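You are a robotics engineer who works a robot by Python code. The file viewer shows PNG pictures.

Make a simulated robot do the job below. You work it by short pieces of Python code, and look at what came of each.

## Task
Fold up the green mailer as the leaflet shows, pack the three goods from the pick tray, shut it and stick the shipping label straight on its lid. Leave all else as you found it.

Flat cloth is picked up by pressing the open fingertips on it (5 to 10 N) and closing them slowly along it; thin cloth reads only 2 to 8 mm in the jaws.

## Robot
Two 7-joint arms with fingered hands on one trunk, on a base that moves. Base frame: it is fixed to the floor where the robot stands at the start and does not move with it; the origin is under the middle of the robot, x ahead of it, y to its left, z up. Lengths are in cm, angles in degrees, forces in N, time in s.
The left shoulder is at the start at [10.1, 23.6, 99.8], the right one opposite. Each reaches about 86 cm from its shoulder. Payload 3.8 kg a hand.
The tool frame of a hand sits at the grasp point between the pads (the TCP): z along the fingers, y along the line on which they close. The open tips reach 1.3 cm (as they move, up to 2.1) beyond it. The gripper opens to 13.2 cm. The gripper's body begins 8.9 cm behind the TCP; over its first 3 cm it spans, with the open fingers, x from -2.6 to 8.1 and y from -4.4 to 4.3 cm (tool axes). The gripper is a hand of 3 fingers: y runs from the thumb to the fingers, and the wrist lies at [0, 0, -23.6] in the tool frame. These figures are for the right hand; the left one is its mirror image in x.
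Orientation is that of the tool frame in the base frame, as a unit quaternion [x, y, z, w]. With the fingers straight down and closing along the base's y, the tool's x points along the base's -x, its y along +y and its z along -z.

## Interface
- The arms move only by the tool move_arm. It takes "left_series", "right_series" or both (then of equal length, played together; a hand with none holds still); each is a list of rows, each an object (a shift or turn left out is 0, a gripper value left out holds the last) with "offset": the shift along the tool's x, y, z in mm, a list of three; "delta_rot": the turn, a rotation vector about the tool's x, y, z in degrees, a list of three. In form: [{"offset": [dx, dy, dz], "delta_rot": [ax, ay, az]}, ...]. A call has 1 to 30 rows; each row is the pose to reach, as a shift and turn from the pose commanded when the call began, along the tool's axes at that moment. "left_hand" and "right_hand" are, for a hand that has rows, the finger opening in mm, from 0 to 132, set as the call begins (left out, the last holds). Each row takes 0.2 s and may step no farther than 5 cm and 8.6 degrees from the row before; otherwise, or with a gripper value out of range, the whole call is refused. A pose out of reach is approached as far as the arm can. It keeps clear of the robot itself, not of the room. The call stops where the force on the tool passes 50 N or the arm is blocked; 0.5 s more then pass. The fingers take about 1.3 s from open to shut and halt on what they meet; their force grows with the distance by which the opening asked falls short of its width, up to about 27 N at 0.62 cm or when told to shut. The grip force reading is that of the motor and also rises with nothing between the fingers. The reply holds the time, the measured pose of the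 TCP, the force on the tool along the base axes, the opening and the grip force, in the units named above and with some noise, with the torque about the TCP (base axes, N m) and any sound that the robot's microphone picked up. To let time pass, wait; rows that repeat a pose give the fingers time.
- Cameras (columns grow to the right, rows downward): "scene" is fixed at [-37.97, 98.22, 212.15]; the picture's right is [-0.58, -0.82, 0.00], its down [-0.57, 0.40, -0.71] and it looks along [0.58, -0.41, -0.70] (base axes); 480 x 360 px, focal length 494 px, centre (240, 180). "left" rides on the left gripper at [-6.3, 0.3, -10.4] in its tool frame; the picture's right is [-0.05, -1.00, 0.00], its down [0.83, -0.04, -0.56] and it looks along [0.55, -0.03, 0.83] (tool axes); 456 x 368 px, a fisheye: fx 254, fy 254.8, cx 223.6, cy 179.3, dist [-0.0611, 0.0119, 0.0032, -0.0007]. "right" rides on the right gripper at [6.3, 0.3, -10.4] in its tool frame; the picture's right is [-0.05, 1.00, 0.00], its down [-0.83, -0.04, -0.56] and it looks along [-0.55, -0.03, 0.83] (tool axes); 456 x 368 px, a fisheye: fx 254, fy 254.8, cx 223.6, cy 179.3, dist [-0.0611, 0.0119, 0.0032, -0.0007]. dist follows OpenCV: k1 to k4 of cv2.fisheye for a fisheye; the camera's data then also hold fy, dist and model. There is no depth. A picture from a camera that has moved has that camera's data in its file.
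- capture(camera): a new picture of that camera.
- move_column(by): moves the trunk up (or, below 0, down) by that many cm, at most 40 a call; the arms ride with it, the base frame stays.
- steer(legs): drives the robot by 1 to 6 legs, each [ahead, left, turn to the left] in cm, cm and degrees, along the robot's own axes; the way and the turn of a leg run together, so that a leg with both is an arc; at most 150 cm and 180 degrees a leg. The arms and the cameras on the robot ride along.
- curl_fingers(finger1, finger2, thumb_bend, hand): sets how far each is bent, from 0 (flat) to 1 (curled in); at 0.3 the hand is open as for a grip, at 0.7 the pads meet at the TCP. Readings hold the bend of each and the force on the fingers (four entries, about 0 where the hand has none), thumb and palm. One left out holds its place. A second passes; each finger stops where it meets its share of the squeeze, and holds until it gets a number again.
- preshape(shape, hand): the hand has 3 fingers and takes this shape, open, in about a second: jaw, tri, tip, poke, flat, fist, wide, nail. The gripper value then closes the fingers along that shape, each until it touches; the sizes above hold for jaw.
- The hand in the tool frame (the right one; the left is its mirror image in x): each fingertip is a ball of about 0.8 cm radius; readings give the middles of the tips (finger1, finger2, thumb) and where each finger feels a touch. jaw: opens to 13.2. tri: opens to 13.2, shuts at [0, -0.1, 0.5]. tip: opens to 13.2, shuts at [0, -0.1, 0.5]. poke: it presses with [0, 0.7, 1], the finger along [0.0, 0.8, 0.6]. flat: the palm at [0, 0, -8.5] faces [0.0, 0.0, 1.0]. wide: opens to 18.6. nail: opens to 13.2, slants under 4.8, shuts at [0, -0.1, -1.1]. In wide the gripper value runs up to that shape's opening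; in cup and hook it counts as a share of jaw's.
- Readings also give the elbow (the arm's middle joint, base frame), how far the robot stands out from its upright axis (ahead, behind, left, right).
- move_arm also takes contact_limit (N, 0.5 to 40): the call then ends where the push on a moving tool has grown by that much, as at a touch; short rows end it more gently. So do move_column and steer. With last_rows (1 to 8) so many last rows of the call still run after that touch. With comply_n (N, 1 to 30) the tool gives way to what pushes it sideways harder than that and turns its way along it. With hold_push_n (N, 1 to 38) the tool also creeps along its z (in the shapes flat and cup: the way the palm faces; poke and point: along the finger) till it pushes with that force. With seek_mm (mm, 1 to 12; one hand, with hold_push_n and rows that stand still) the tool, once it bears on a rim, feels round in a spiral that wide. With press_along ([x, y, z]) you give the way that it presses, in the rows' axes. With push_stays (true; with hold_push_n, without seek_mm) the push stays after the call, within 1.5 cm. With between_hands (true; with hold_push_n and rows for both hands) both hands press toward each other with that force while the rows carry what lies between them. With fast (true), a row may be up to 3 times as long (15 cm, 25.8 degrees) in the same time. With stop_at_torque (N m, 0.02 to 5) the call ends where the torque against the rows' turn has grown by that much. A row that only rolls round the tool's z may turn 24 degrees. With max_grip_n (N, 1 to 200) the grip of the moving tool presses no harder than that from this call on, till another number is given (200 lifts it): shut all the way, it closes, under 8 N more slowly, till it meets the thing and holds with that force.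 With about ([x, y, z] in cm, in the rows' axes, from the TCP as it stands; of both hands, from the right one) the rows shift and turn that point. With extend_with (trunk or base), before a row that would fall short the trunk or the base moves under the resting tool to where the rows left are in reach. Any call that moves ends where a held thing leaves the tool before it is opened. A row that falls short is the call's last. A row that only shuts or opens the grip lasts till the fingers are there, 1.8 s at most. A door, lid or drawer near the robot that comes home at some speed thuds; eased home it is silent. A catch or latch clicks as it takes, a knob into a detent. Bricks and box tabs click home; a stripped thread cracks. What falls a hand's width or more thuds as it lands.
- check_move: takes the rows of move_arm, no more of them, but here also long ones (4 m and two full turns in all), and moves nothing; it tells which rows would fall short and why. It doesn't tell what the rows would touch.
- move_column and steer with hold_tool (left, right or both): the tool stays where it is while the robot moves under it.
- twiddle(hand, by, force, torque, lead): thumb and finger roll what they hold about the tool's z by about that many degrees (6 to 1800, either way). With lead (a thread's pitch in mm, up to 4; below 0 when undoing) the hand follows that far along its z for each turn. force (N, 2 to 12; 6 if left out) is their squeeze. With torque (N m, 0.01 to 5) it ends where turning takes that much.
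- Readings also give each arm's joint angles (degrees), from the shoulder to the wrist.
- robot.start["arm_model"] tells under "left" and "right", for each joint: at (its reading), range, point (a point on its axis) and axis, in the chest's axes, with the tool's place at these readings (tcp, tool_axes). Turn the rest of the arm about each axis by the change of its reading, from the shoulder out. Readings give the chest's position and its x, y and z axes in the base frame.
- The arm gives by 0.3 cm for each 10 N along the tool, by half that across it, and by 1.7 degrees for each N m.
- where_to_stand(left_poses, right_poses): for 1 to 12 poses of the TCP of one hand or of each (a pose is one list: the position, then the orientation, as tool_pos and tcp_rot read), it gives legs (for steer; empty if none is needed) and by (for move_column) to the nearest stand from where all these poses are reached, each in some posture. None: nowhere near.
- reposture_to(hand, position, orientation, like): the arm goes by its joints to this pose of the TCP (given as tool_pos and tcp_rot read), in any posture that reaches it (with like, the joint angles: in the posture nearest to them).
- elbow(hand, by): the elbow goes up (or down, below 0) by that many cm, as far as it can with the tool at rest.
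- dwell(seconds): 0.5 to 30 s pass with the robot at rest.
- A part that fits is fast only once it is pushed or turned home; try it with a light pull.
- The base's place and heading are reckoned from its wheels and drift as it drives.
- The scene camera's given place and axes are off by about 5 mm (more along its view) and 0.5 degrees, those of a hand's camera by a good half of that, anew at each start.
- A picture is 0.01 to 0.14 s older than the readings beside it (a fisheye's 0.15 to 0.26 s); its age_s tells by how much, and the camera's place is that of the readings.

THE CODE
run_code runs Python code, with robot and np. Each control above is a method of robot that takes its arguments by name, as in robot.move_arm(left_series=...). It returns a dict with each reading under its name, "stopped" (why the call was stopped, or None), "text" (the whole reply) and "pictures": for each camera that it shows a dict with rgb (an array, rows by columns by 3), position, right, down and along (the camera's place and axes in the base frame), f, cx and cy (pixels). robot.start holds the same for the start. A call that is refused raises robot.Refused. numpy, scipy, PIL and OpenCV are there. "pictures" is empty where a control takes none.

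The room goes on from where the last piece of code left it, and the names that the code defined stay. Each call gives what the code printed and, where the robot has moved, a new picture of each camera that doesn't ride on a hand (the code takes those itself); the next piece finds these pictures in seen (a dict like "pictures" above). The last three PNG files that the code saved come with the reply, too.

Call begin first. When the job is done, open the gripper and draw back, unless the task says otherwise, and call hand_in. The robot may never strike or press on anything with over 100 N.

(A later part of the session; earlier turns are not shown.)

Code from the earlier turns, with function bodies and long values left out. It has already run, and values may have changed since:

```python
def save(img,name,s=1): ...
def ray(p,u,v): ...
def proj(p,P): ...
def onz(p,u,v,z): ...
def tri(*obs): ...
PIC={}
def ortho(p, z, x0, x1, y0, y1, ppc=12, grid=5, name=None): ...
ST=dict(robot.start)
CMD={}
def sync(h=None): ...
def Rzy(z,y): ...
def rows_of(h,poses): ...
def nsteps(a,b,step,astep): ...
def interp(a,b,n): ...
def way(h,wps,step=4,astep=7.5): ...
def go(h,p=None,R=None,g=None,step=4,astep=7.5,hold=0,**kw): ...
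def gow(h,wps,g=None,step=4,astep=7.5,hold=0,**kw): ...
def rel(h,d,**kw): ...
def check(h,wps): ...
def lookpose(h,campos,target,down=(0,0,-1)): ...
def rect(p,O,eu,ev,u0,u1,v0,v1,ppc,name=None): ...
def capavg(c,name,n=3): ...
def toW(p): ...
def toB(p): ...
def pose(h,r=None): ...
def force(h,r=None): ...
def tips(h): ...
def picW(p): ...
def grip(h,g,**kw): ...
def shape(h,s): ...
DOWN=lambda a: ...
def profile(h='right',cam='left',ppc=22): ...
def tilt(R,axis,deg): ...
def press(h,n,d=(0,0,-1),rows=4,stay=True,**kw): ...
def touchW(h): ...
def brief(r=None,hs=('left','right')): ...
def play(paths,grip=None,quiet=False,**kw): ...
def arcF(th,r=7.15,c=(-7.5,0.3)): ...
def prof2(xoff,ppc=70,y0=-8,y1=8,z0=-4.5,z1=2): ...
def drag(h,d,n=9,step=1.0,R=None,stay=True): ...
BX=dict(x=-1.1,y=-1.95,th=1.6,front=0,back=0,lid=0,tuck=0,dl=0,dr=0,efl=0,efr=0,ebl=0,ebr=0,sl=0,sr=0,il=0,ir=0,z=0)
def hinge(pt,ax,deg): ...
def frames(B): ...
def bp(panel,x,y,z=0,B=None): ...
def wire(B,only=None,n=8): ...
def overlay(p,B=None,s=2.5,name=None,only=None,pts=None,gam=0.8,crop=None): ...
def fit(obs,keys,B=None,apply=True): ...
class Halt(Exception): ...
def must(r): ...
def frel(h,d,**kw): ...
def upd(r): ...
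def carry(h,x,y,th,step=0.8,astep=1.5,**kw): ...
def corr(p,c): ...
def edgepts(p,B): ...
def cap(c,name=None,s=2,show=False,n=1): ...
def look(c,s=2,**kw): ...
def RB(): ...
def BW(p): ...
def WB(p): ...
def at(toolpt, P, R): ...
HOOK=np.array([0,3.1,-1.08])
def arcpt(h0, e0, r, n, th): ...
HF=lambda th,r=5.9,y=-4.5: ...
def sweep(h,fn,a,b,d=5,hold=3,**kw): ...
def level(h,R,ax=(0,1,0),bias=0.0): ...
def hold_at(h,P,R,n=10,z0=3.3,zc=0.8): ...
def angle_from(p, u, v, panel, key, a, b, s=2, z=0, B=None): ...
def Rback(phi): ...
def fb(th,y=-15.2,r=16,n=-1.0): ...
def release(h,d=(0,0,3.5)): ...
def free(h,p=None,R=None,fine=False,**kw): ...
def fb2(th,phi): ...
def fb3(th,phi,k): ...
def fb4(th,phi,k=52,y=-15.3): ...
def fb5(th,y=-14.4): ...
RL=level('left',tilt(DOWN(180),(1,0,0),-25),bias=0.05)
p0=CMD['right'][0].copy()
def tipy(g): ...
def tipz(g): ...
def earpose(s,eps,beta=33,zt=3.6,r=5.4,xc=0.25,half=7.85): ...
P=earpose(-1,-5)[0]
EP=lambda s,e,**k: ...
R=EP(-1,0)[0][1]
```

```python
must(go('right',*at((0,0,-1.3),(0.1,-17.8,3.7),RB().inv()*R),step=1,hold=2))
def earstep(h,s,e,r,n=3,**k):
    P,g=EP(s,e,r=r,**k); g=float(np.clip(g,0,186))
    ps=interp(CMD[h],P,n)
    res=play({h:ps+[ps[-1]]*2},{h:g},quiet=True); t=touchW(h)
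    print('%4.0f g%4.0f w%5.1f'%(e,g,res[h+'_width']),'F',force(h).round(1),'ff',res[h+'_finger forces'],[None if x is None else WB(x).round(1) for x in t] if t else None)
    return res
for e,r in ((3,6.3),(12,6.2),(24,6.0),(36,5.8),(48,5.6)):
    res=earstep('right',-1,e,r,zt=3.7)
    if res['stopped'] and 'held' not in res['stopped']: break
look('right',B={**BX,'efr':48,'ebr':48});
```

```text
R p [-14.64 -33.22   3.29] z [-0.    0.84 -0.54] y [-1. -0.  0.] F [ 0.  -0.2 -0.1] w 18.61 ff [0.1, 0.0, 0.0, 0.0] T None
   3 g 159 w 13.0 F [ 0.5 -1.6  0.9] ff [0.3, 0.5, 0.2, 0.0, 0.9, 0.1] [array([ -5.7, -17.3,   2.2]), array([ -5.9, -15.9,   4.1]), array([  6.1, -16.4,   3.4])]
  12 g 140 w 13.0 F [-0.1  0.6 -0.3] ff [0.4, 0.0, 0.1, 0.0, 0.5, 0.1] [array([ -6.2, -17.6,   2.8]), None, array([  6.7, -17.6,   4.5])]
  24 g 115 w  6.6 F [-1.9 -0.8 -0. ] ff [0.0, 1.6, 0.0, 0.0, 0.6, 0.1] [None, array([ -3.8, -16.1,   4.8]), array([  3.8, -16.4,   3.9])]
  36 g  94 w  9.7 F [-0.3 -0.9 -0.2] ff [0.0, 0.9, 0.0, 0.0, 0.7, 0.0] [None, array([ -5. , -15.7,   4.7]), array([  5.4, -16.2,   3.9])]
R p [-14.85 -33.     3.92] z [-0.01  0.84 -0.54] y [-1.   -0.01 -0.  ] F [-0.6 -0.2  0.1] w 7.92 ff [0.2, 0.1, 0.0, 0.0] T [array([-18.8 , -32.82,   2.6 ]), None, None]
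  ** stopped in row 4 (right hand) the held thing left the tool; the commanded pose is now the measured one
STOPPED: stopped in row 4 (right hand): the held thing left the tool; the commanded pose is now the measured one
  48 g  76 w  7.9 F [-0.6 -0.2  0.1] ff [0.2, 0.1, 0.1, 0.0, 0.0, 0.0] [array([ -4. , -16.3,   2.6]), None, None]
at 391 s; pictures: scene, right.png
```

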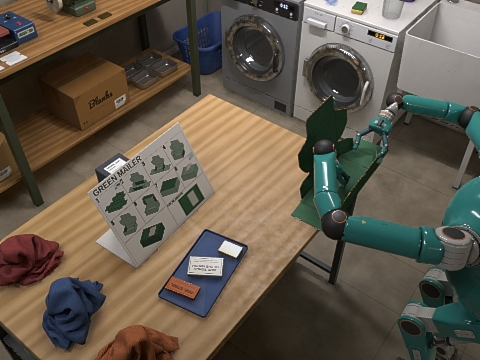

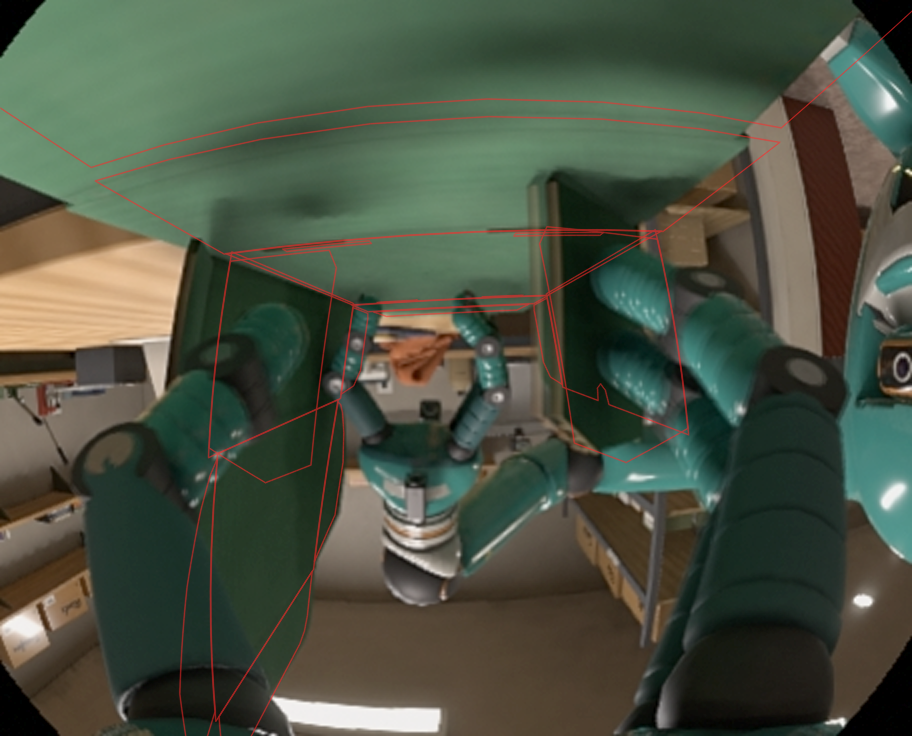

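```python
release('right',RB().apply([0,-6,4]))
shape('right','jaw')
RBL=lambda s,beta=35: tilt(DOWN(90 if s<0 else 270),(1,0,0),-s*(90-beta))
free('right',*at((0,0,0),(-3,-23,9),RBL(-1)),g=0,hold=7)
print(ST['right_fingertips'])
BALLS=np.array([[1.2,0.35,0.45],[-1.2,0.35,0.45],[0,-0.25,0.25]])
def pushpose(panel,key,ang,px,py,R,balls=BALLS,side=-1,gap=0.0,B=None):
    # world pose with world orientation R: nearest ball touches the outer (side=-1) or inner face at (px,py)
    B=dict(B or BX); B[key]=ang; F=frames(B)[panel]
    n=F[:3,2]*side; P=(F@np.array([px,py,-0.28 if side<0 else 0,1.]))[:3]
    W=R.apply(balls); d=W@n; w=np.exp(-(d-d.min())/0.35); w/=w.sum(); c=w@W
    c=c-n*(c@n-d.min())
    return (P+n*(0.83+gap)-c,R)
Rw=RB()*RBL(-1)
fe=lambda t,gap=0: pushpose('efr','efr',t,-11.3,-16.4,Rw,gap=gap)
for t in (15,45,90,128): print(t,WB(fe(t)[0]))
check('right',[fe(10,0.5),fe(60),fe(128)])
look('right',B={**BX,'efr':25,'ebr':15});
```

```text
[[1.08, 1.54, 0.54], [-1.18, 1.33, 0.54], [0.01, -1.97, 0.56]]
15 [ -8.92 -17.05   3.85]
45 [ -6.33 -16.17   4.19]
90 [ -2.94 -12.76   4.52]
128 [-2.28 -9.38  4.43]
every row is in reach
right fingertips at the last pose, as now bent (base frame): [[48.1, -21.1, 85.3], [50.5, -20.5, 85.2], [49.8, -22.6, 82.5]]
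at 398 s; pictures: scene, right.png
```

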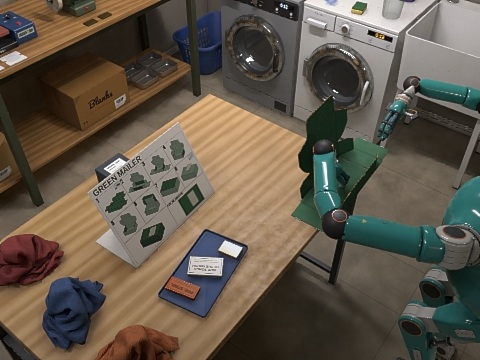

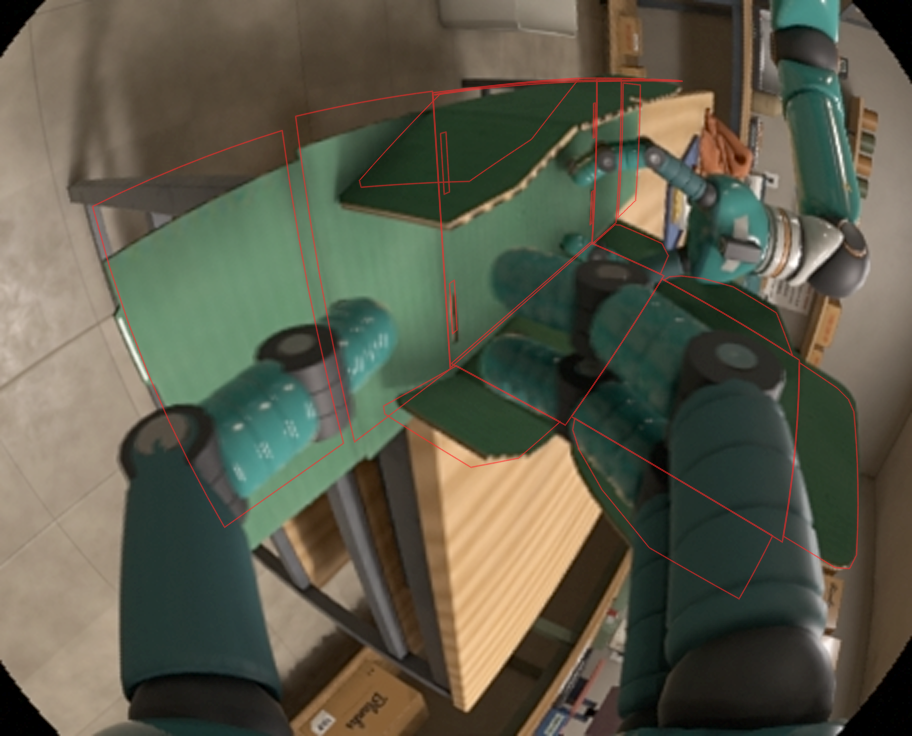

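```python
grip('right',0,n=3,quiet=True);print(ST['right_fingertips'])
free('right',*at((0,0,0),(-3,-18,16),tilt(DOWN(150),(1,0,0),15)),hold=2)
look('right',B={**BX,'efr':25,'ebr':15});look('left');
```

```text
[[1.21, 0.04, 0.3], [-1.19, 0.02, 0.39], [0.0, -0.2, 0.22]]
at 403 s; pictures: scene, right.png, left.png
```

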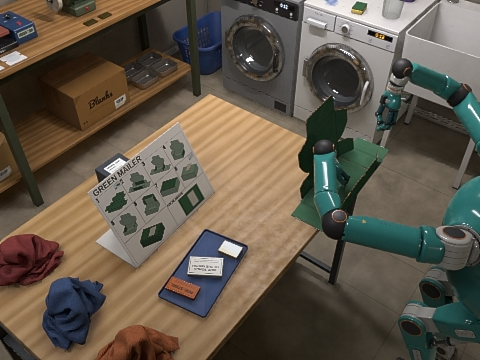

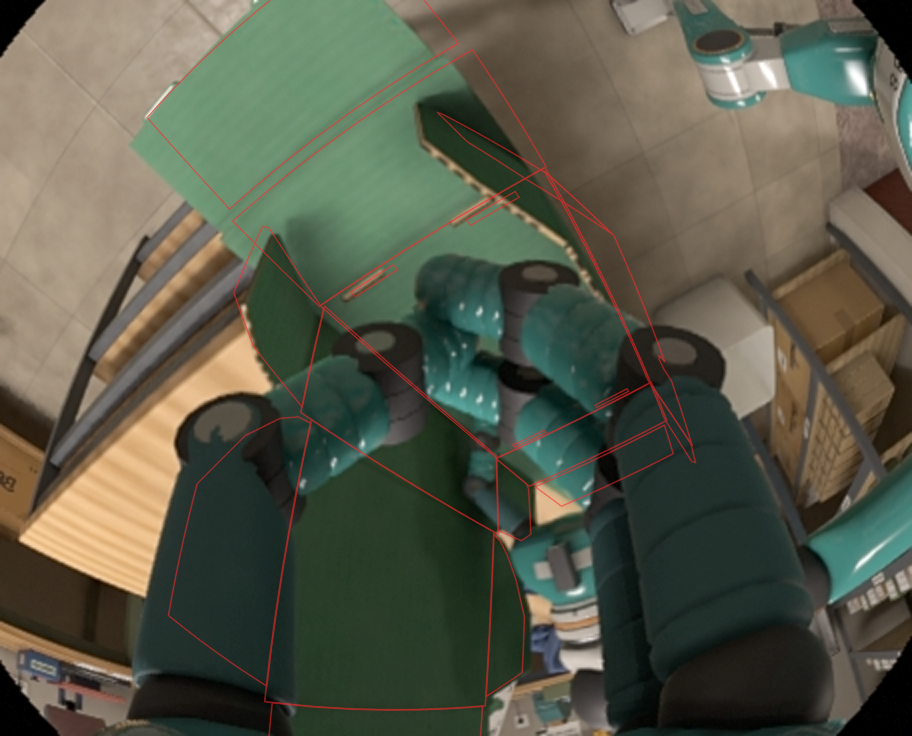

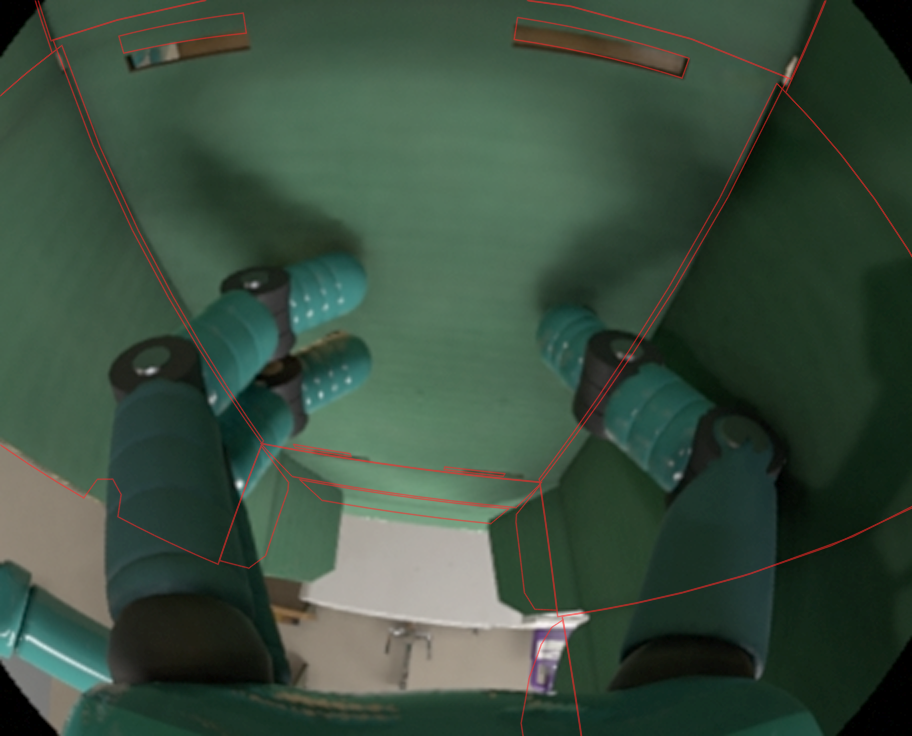

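```python
BX.update(efr=25,ebr=20)
fit([(PIC['left'],2,[(('base',-4,10.82),(189,52)),(('base',4,10.82),(601,55)),(('base',-4,-10.82),(333,454)),(('base',4,-10.82),(489,472)),(('efr',-13.2,-18.35),(333,569)),(('ebr',13.2,-18.35),(498,593)),(('back',15.1,-11.2),(573,612))]),
     (PIC['right'],2,[(('base',4,-10.82),(365,284)),(('base',-4,-10.82),(473,210)),(('efr',-8.3,-18.3),(416,104)),(('efr',-13.2,-18.35),(419,144)),(('efr',-14.75,-11.3),(566,245)),(('ebr',8.3,-18.3),(276,235)),(('ebr',13.2,-18.35),(245,305))])],['x','y','th','front','back','efr','ebr'])
overlay(PIC['right'],name='a.png',s=2);
```

```text
{'x': -14.35, 'y': -16.84, 'th': 1.91, 'front': 92.53, 'back': 76.92, 'efr': 20.75, 'ebr': 27.97} res px [-3.1 -0.3  1.3 -0.2  2.1  0.7 -0.2  1.  -0.7 -0.5 -2.5  3.5  2.2  1.8 -2.   0.8  1.4 -0.2 -0.3  0.8  1.   0.3 -0.8  0.5 -1.5 -2.  -1.  -1.8]
at 403 s; pictures: a.png
```

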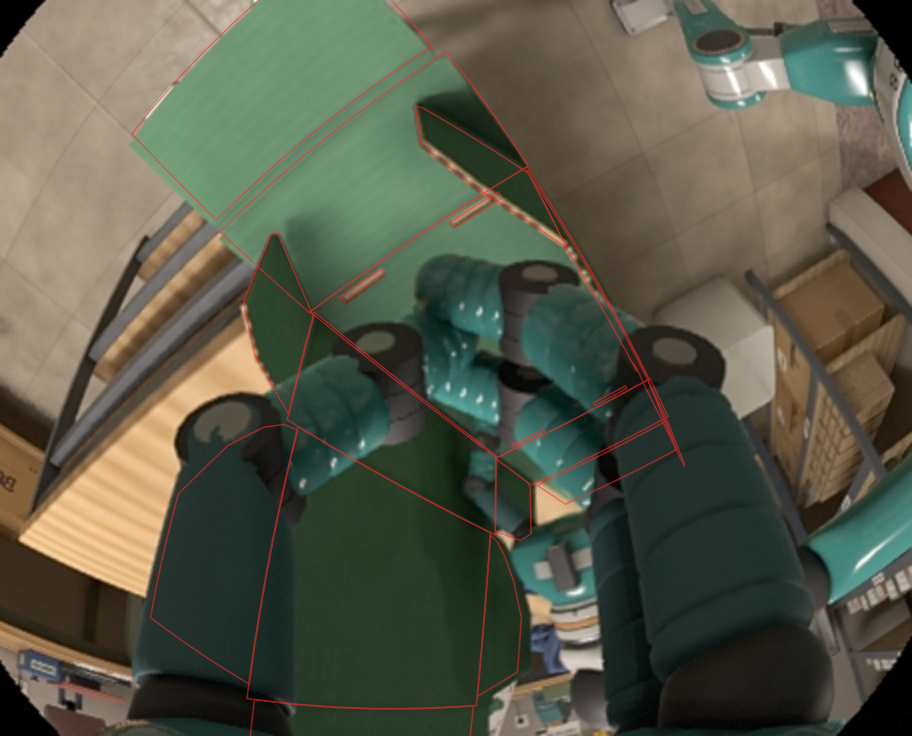

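```python
BALLS=np.array([[1.2,0.05,0.35],[-1.2,0.05,0.35],[0,-0.2,0.22]])
Rw=RB()*RBL(-1)
fe=lambda t,gap=0: pushpose('efr','efr',t,-11.0,-16.3,Rw,gap=gap)
P=fe(15,0.8)
free('right',P[0]+[-1,-4,8],P[1]); free('right',P[0]+[0,-3,1.5],P[1],step=2); free('right',*P,step=1.5)
a=15
for b in (50,85,110,128):
    sweep('right',fe,a,b,d=6); a=b
p1=cap('left'); overlay(p1,{**BX,'efr':128},name='a.png',s=2)
sweep('right',fe,a,65,d=8); a=65
look('left',B={**BX,'efr':88});
```

```text
50 F [-1.42 -1.23 -0.51] ff [0.1, 0.1, 0.1, 0.0, 0.0, 0.0] T None
   85 F [-0.63 -0.77 -0.19] ff [0.1, 0.1, 0.0, 0.0, 0.1, 0.1] T None
  110 F [ 0.01 -0.89 -0.11] ff [0.1, 0.1, 0.0, 0.0, 0.0, 0.0] T None
  128 F [ 0.23 -0.81  0.33] ff [0.0, 0.0, 0.1, 0.0, 0.0, 0.0] T None
   65 F [-0.18  0.25 -0.22] ff [0.0, 0.0, 0.0, 0.0, 0.1, 0.0] T None
at 421 s; pictures: scene, a.png, left.png
```

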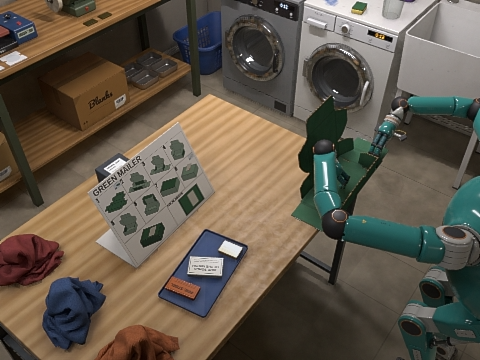

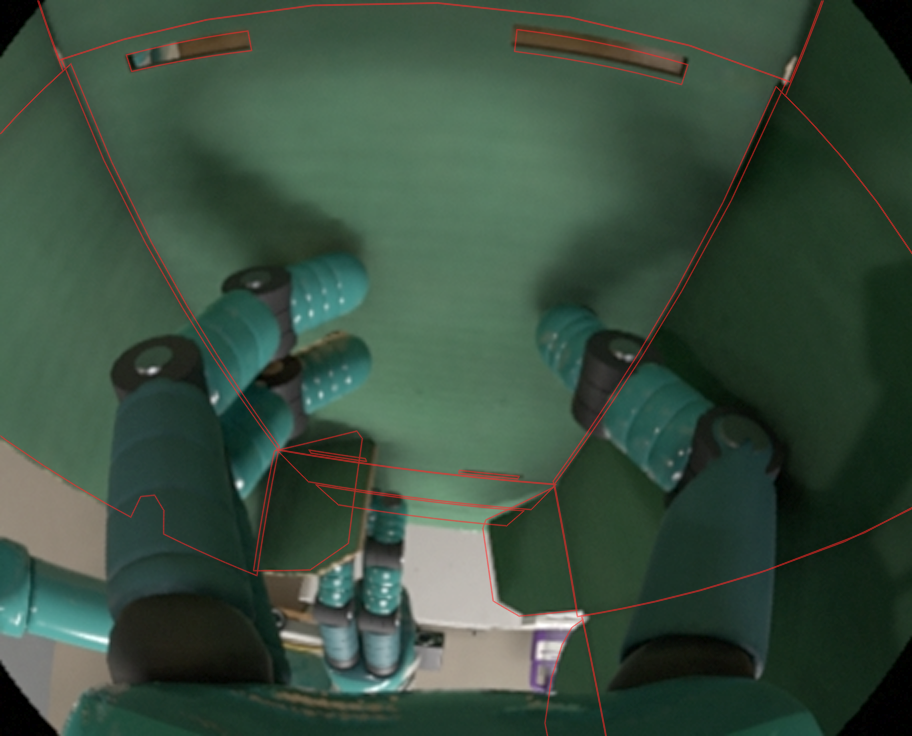

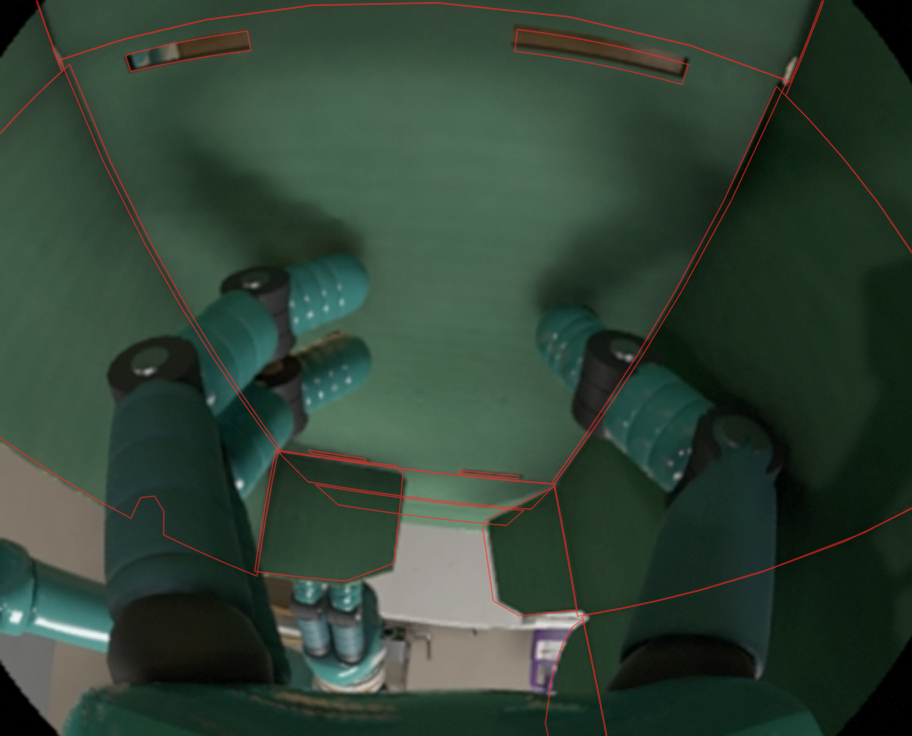

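```python
BX['efr']=87
fe2=lambda t,gap=0: pushpose('ebr','ebr',t,11.0,-16.3,Rw,gap=gap)
P=fe2(22,0.8); print(WB(P[0]))
free('right',CMD['right'][0]+[0,-6,1.5],step=2)
free('right',P[0]+[0,-5,1.5],P[1],step=3); free('right',*P,step=1.5)
a=22
for b in (50,85,110,128):
    sweep('right',fe2,a,b,d=6); a=b
p1=cap('left'); overlay(p1,{**BX,'ebr':122},name='a.png',s=2)
sweep('right',fe2,a,65,d=8); a=65
look('left',B={**BX,'ebr':88})
free('right',CMD['right'][0]+[-2,-6,6],step=3)
PT=lookpose('right',BW((-3,-14,27)),BW((0,-9,3)),down=(0,1,0))
free('right',*PT,g=132,hold=3)
look('right',B={**BX,'ebr':88});
```

```text
[  9.34 -17.17   3.5 ]
   50 F [ 0.32 -0.05 -0.2 ] ff [0.7, 0.0, 0.0, 0.0, 0.0, 0.0] T [array([  4.7, -15. ,   6.3]), None, None]
   85 F [ 0.51 -0.85  0.23] ff [0.6, 0.0, 0.1, 0.1, 0.0, 0.1] T [array([  2.5, -12.3,   6.8]), None, None]
  110 F [ 0.6  -0.88  0.07] ff [0.0, 0.1, 0.1, 0.0, 0.0, 0.0] T None
  128 F [ 0.11 -1.18 -0.12] ff [0.0, 0.0, 0.0, 0.0, 0.1, 0.0] T None
   65 F [-0.05  0.15 -0.36] ff [0.0, 0.0, 0.0, 0.0, 0.0, 0.0] T None
at 443 s; pictures: scene, a.png, left.png, right.png
```

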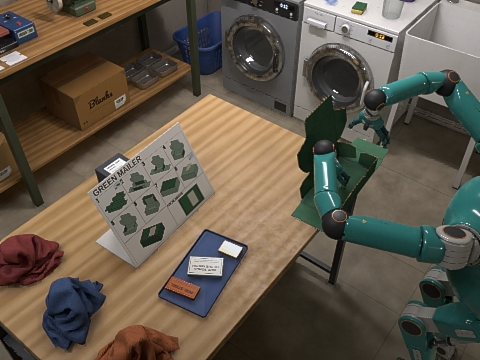

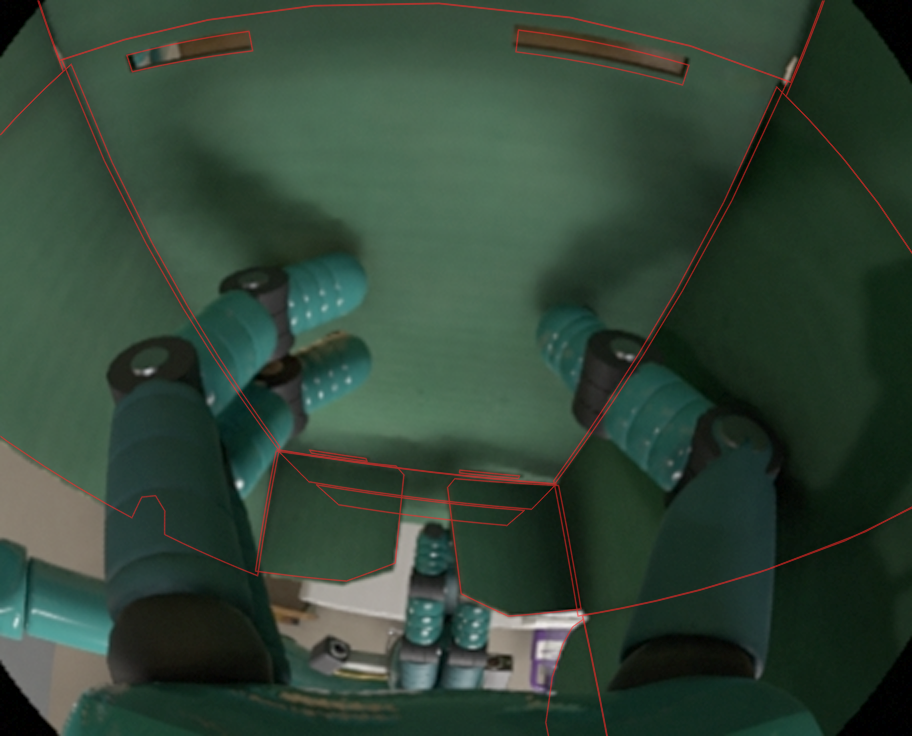

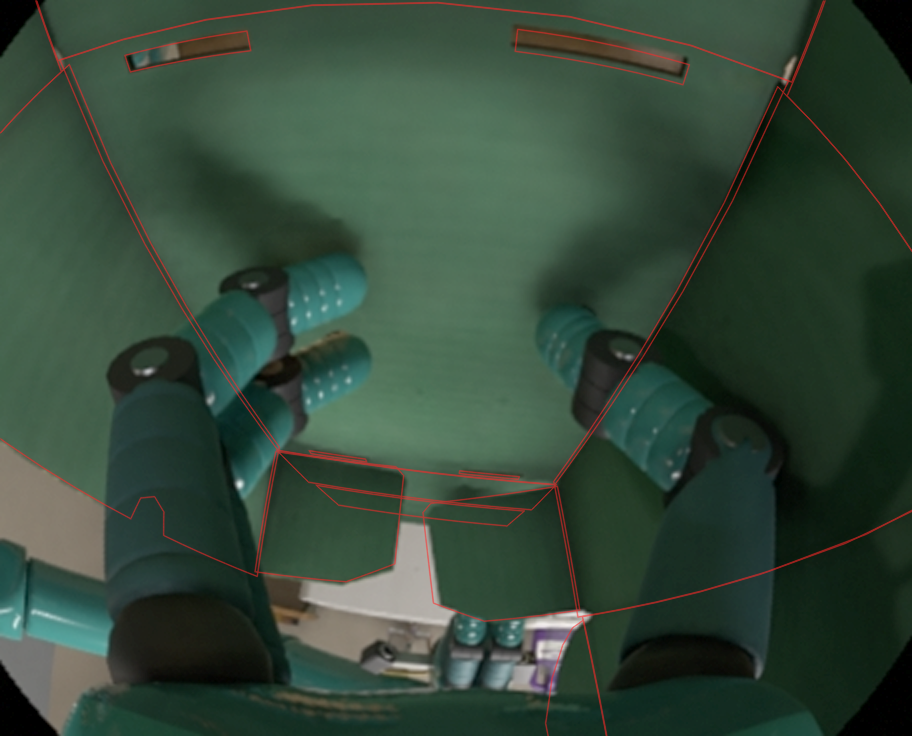

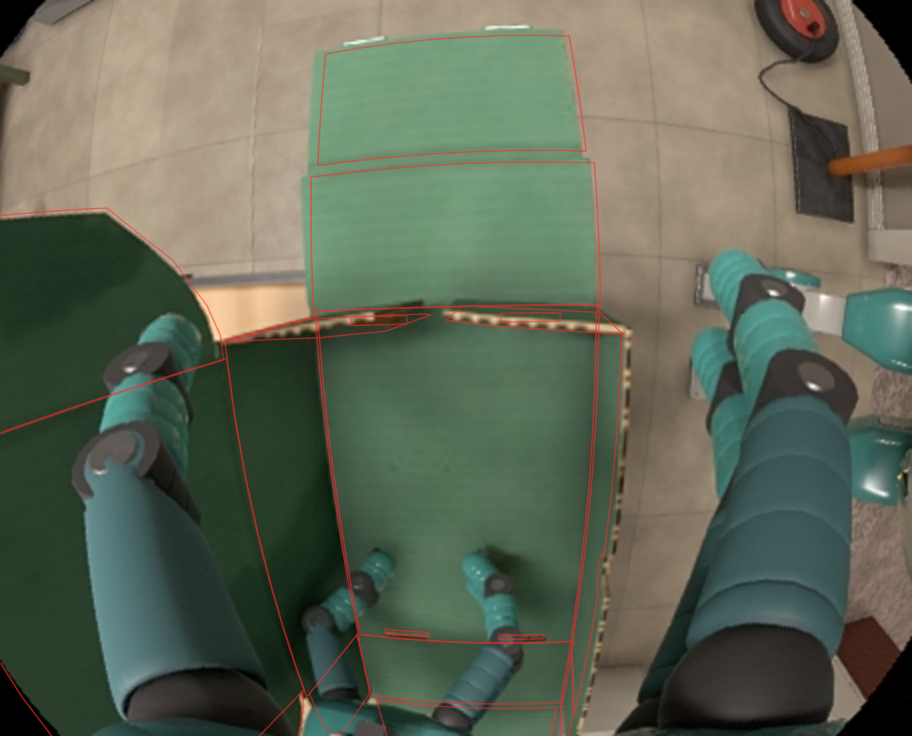

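```python
BX.update(ebr=84,efr=87,front=91)
release('left',(0,0,4))
free('left',*at((0,0,0),(0,14,14),RL),g=0)
RwL=RB()*RBL(1)
check('left',[at((0,0,0),(-3,22,12),tilt(DOWN(225),(1,0,0),-35)),at((0,0,0),(-6,23,9),RBL(1)),pushpose('efl','efl',0,-11,16.3,RwL),pushpose('efl','efl',128,-11,16.3,RwL),pushpose('ebl','ebl',0,11,16.3,RwL),pushpose('ebl','ebl',128,11,16.3,RwL)])
free('left',*at((0,0,0),(-3,22,12),tilt(DOWN(225),(1,0,0),-35)))
free('left',*at((0,0,0),(-6,23,9),RBL(1)))
RR=tilt(DOWN(180),(1,0,0),10)
free('right',*at((0,0,0),(0.6,-1,13),RR),g=40,hold=7)
print(ST['right_fingertips'],ST['left_fingertips'])
RR=level('right',RR,bias=0.05)
hold_at('right',(0.6,0),RR,14,z0=3.3)
look('right');
```

```text
every row is in reach
left fingertips at the last pose, as now bent (base frame): [[48.5, -4.2, 85.4], [50.8, -3.4, 85.4], [49.2, -2.6, 83.7]]
[[1.13, 2.66, 0.46], [-1.16, 2.66, 0.48], [-0.01, -2.94, 0.39]] [[-1.2, 0.22, 0.23], [1.18, 0.21, 0.28], [0.0, 0.16, 0.1]]
R p [-13.55 -16.88   1.82] z [-0.05  0.18 -0.98] y [-1.   -0.03  0.04] F [ 0.2 -0.8 11.5] w 3.93 ff [2.3, 0.0, 13.0, 0.0] T [array([-16.28, -18.25,   0.23]), None, array([-10.53, -17.09,   0.22])]
at 456 s; pictures: scene, right.png
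```

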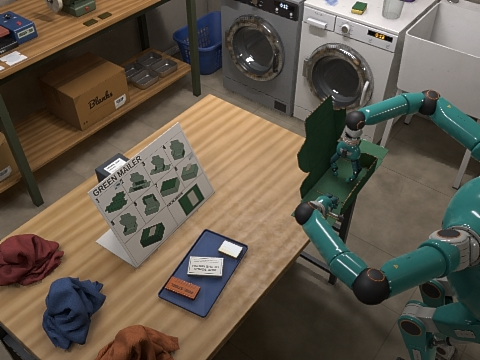

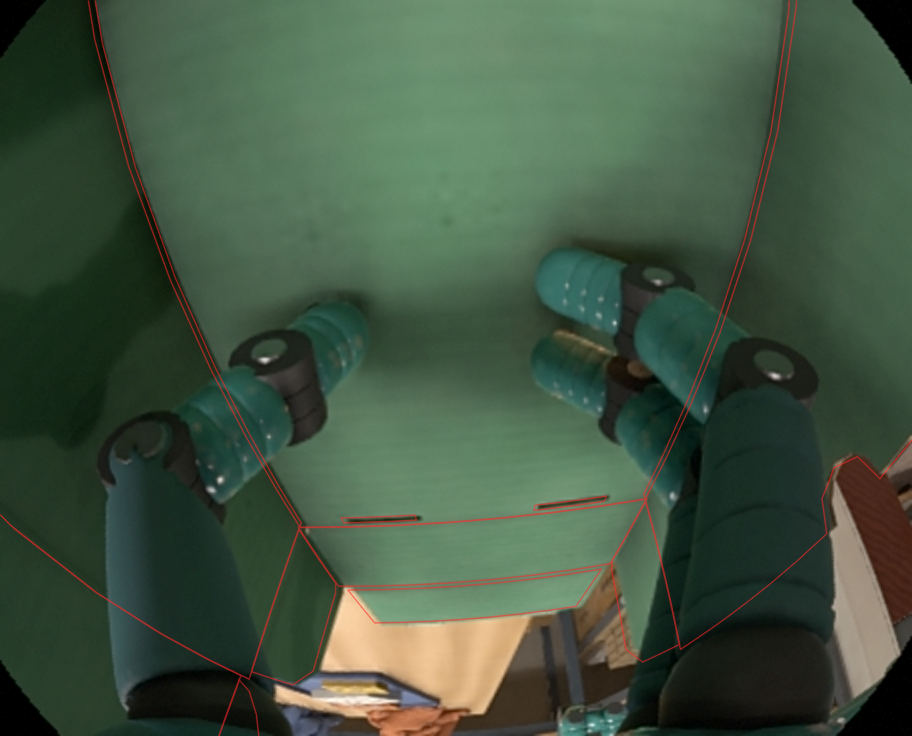

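```python
BALLS_L=np.array([[1.2,0.2,0.27],[-1.2,0.2,0.27],[0,0.1,0.12]])
fe=lambda t,gap=0: pushpose('efl','efl',t,-11.0,16.3,RwL,BALLS_L,gap=gap)
P=fe(0,1.0)
free('left',P[0]+[0,5,3],P[1],step=3); free('left',*P,step=1.5)
a=-6
for b in (40,85,110,128):
    sweep('left',fe,a,b,d=6); a=b
sweep('left',fe,a,65,d=8); BX['efl']=87
overlay(cap('right'),name='a.png',s=2)
fe2=lambda t,gap=0: pushpose('ebl','ebl',t,11.0,16.3,RwL,BALLS_L,gap=gap)
P=fe2(0,0.9); print(WB(P[0]))
free('left',CMD['left'][0]+[0,8,2.5],step=2)
free('left',P[0]+[0,6,1.5],P[1],step=3); free('left',*P,step=1.5)
a=-6
for b in (40,85,110,131):
    sweep('left',fe2,a,b,d=6); a=b
sweep('left',fe2,a,65,d=8); BX['ebl']=86
look('right');
```

```text
40 F [-1.2   0.16  0.33] ff [0.1, 0.0, 0.0, 0.0, 0.0, 0.0] T None
   85 F [-0.25  0.81 -0.14] ff [0.1, 0.7, 0.0, 0.0, 0.0, 0.0] T [None, array([-1.6, 11.8,  5.9]), None]
  110 F [-0.16  1.01  0.  ] ff [0.1, 0.0, 0.0, 0.0, 0.0, 0.1] T None
  128 F [ 0.58  1.1  -0.13] ff [0.0, 0.0, 0.1, 0.0, 0.1, 0.0] T None
   65 F [-0.23 -0.29 -0.01] ff [0.0, 0.0, 0.0, 0.0, 0.0, 0.1] T None
[11.42 16.63  3.03]
   40 F [ 1.23  0.75 -0.79] ff [1.0, 0.0, 0.0, 0.0, 0.0, 0.0] T [array([ 5.3, 15.2,  6.3]), None, None]
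   85 F [0.11 1.64 0.63] ff [0.0, 1.8, 0.1, 0.0, 0.0, 0.1] T [None, array([ 5.1, 11.7,  7.2]), None]
  110 F [0.12 1.33 0.01] ff [0.0, 0.1, 0.1, 0.0, 0.0, 0.0] T None
  131 F [-0.29  1.17  0.37] ff [0.0, 0.1, 0.1, 0.0, 0.0, 0.0] T None
   65 F [ 0.01  0.18 -0.02] ff [0.0, 0.1, 0.0, 0.0, 0.0, 0.1] T None
at 484 s; pictures: scene, a.png, right.png
```

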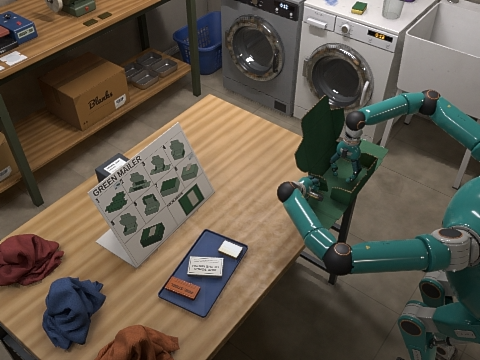

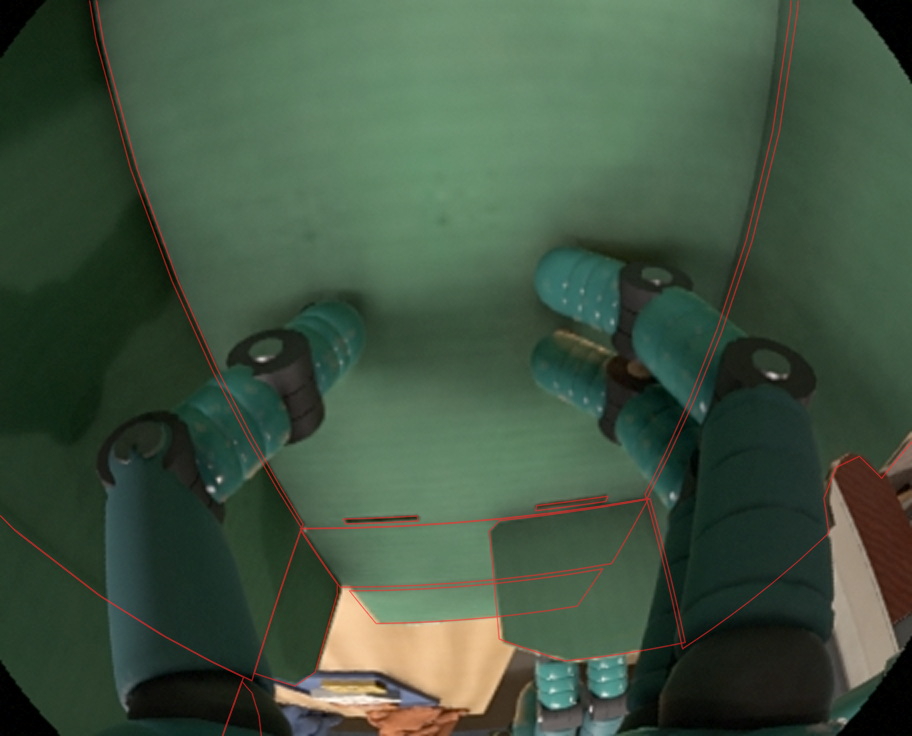

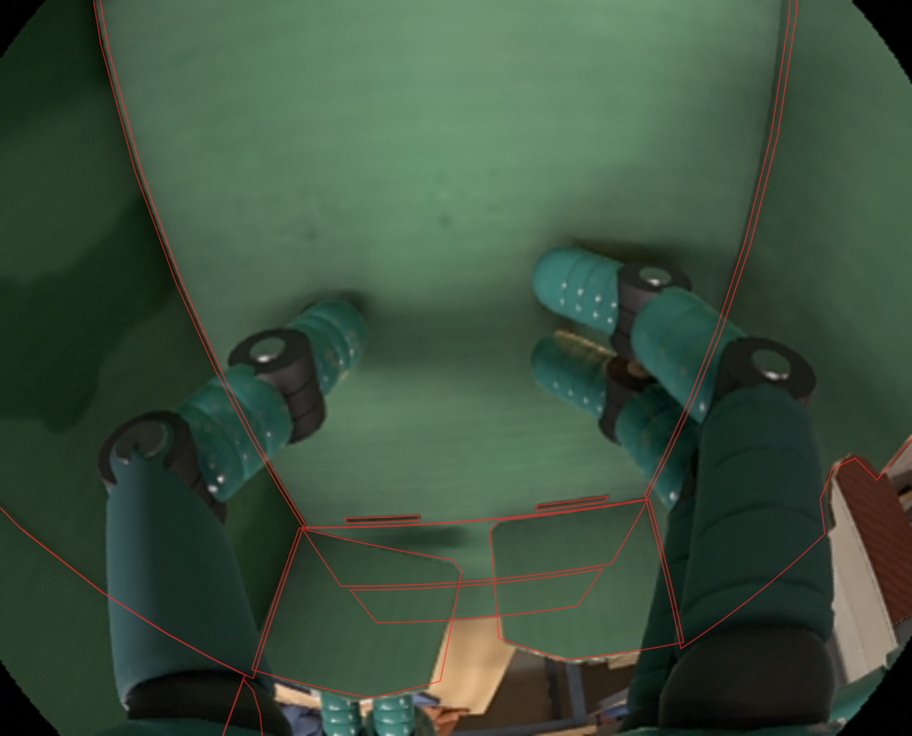

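```python
free('left',CMD['left'][0]+[-2,6,7],step=3)
free('left',*at((0,0,0),(-4,20,16),tilt(DOWN(225),(1,0,0),-25)),g=132)
free('left',*at((0,0,0),(-3,14,16),tilt(DOWN(180),(1,0,0),-20)),hold=3)
look('left')
shape('left','nail')
RHL=tilt(tilt(DOWN(180),(0,1,0),-35),(0,0,1),-45); print(RHL.as_matrix())
def fsl(th,x=-6.6,r=13.0,n=-1.0): return at(HOOK,arcpt((x,11.45,0.18),(0,1,0),r,n,th),RHL)
check('left',[fsl(0,-9.5,16,6),fsl(0,-9.5,16,-1.3),fsl(0),fsl(30),fsl(60),fsl(100)]);
```

```text
[[-0.71 -0.58  0.41]
 [-0.71  0.58 -0.41]
 [-0.   -0.57 -0.82]]
every row is in reach
left fingertips at the last pose, as now bent (base frame): [[38.4, -2.8, 89.6], [37.5, -5.0, 89.6], [48.8, -9.2, 98.2]]
at 491 s; pictures: scene, left.png
```

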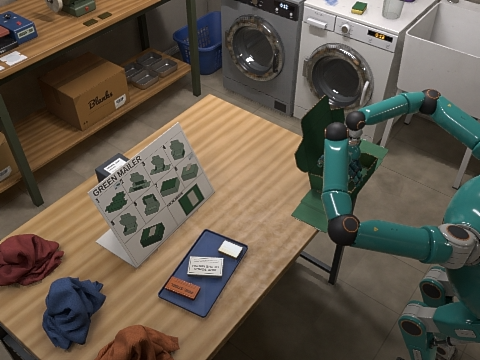

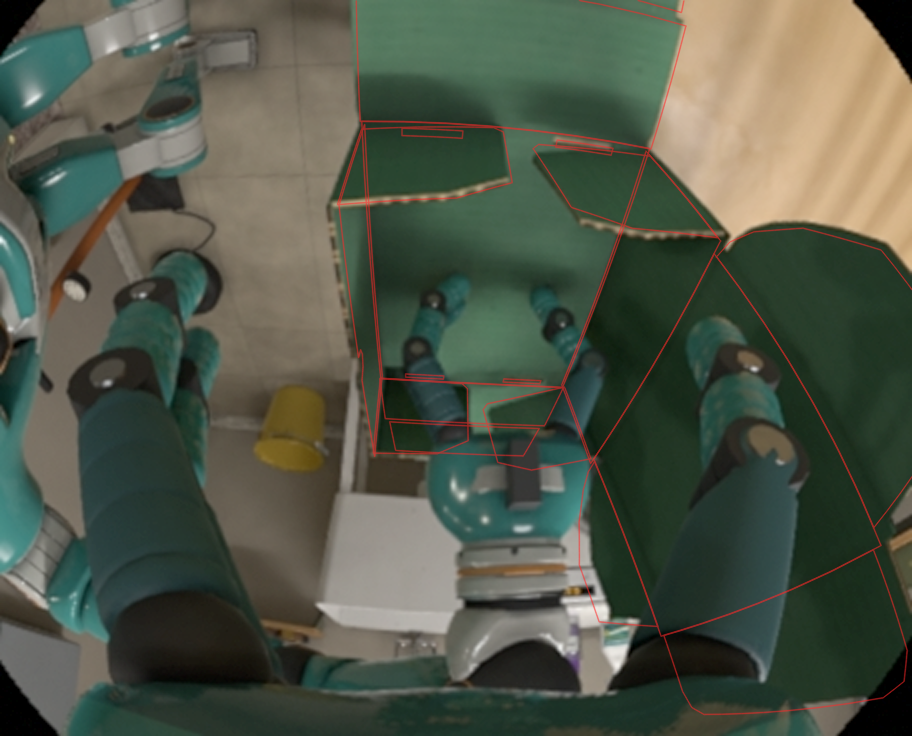

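```python
BX.update(back=75.5,ebl=91,front=90)
RK=tilt(tilt(DOWN(90),(1,0,0),-42),(0,1,0),-66)
def fk(th,y=13.6): return at(HOOK,arcpt((7.62,y,0.18),(1,0,0),15.0,-1.0,th),RK)
check('left',[at((0,0,0),(0,22,18),tilt(DOWN(135),(1,0,0),-25)),fk(66,20.5),fk(66,14.6),fk(94,14.6)])
free('left',*at((0,0,0),(-2,23,18),tilt(DOWN(135),(1,0,0),-25)),g=47)
free('left',*fk(80,22)); free('left',*fk(66,20.5),hold=2)
print([WB(t) for t in tips('left')],ST['left_fingertips'])
look('left');
```

```text
every row is in reach
left fingertips at the last pose, as now bent (base frame): [[55.5, 7.1, 94.9], [54.6, 6.7, 92.7], [49.9, -6.4, 97.9]]
[array([15.32, 20.56, 14.61]), array([14.43, 20.53, 12.45]), array([10.81, 15.77, 15.37])] [[-1.13, 3.21, -1.12], [1.21, 3.23, -1.05], [0.01, -3.31, -1.22]]
at 497 s; pictures: scene, left.png
```

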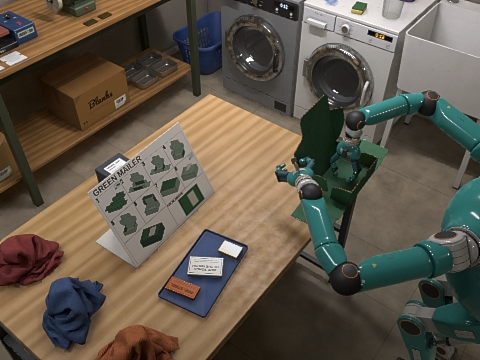

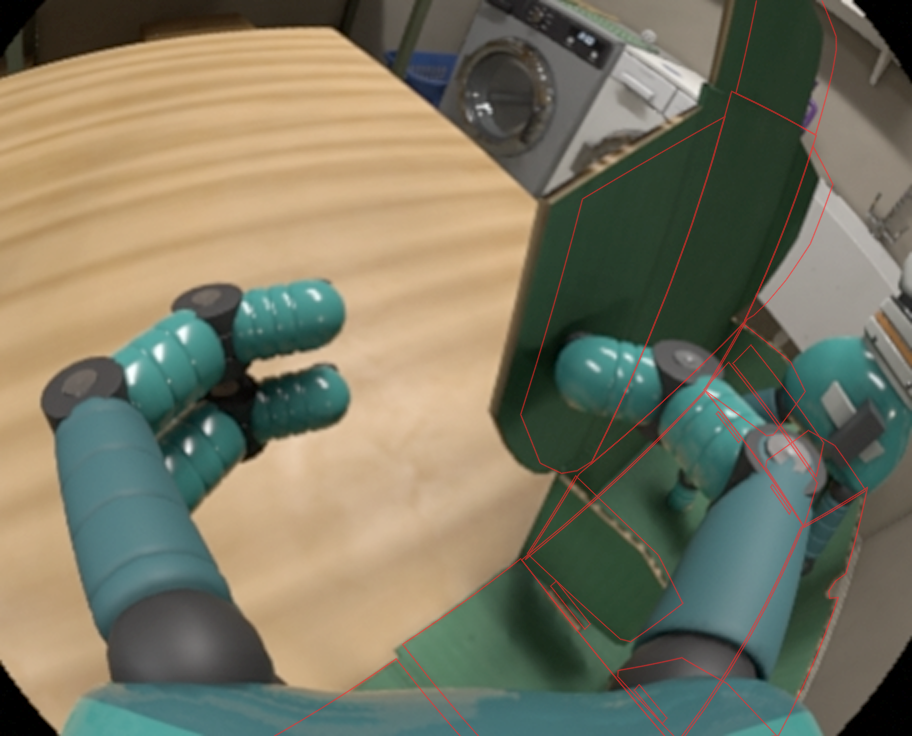

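```python
must(go('left',*fk(69,14.8),step=1.2,quiet=True))
fn=lambda t: fk(t,14.8)
sweep('left',fn,69,88,d=2); sweep('left',fn,88,96,d=2)
overlay(cap('left'),{**BX,'back':91,'lid':0},name='a.png',s=2)
upd(robot.dwell(seconds=10))
sweep('left',fn,96,76,d=2)
look('left',B={**BX,'back':80});look('right',B={**BX,'back':80});
```

```text
88 F [ 0.39 -0.02  0.18] ff [0.0, 0.2, 0.1, 0.0, 0.0, 0.1] T None
   96 F [ 1.59 -0.36 -0.66] ff [0.0, 1.4, 0.1, 0.0, 0.0, 0.0] T [None, array([ 6.3, 14.6, 14.3]), None]
   76 F [0.4  0.22 0.32] ff [0.1, 0.1, 0.0, 0.0, 0.1, 0.1] T None
at 515 s; pictures: scene, a.png, left.png, right.png
```

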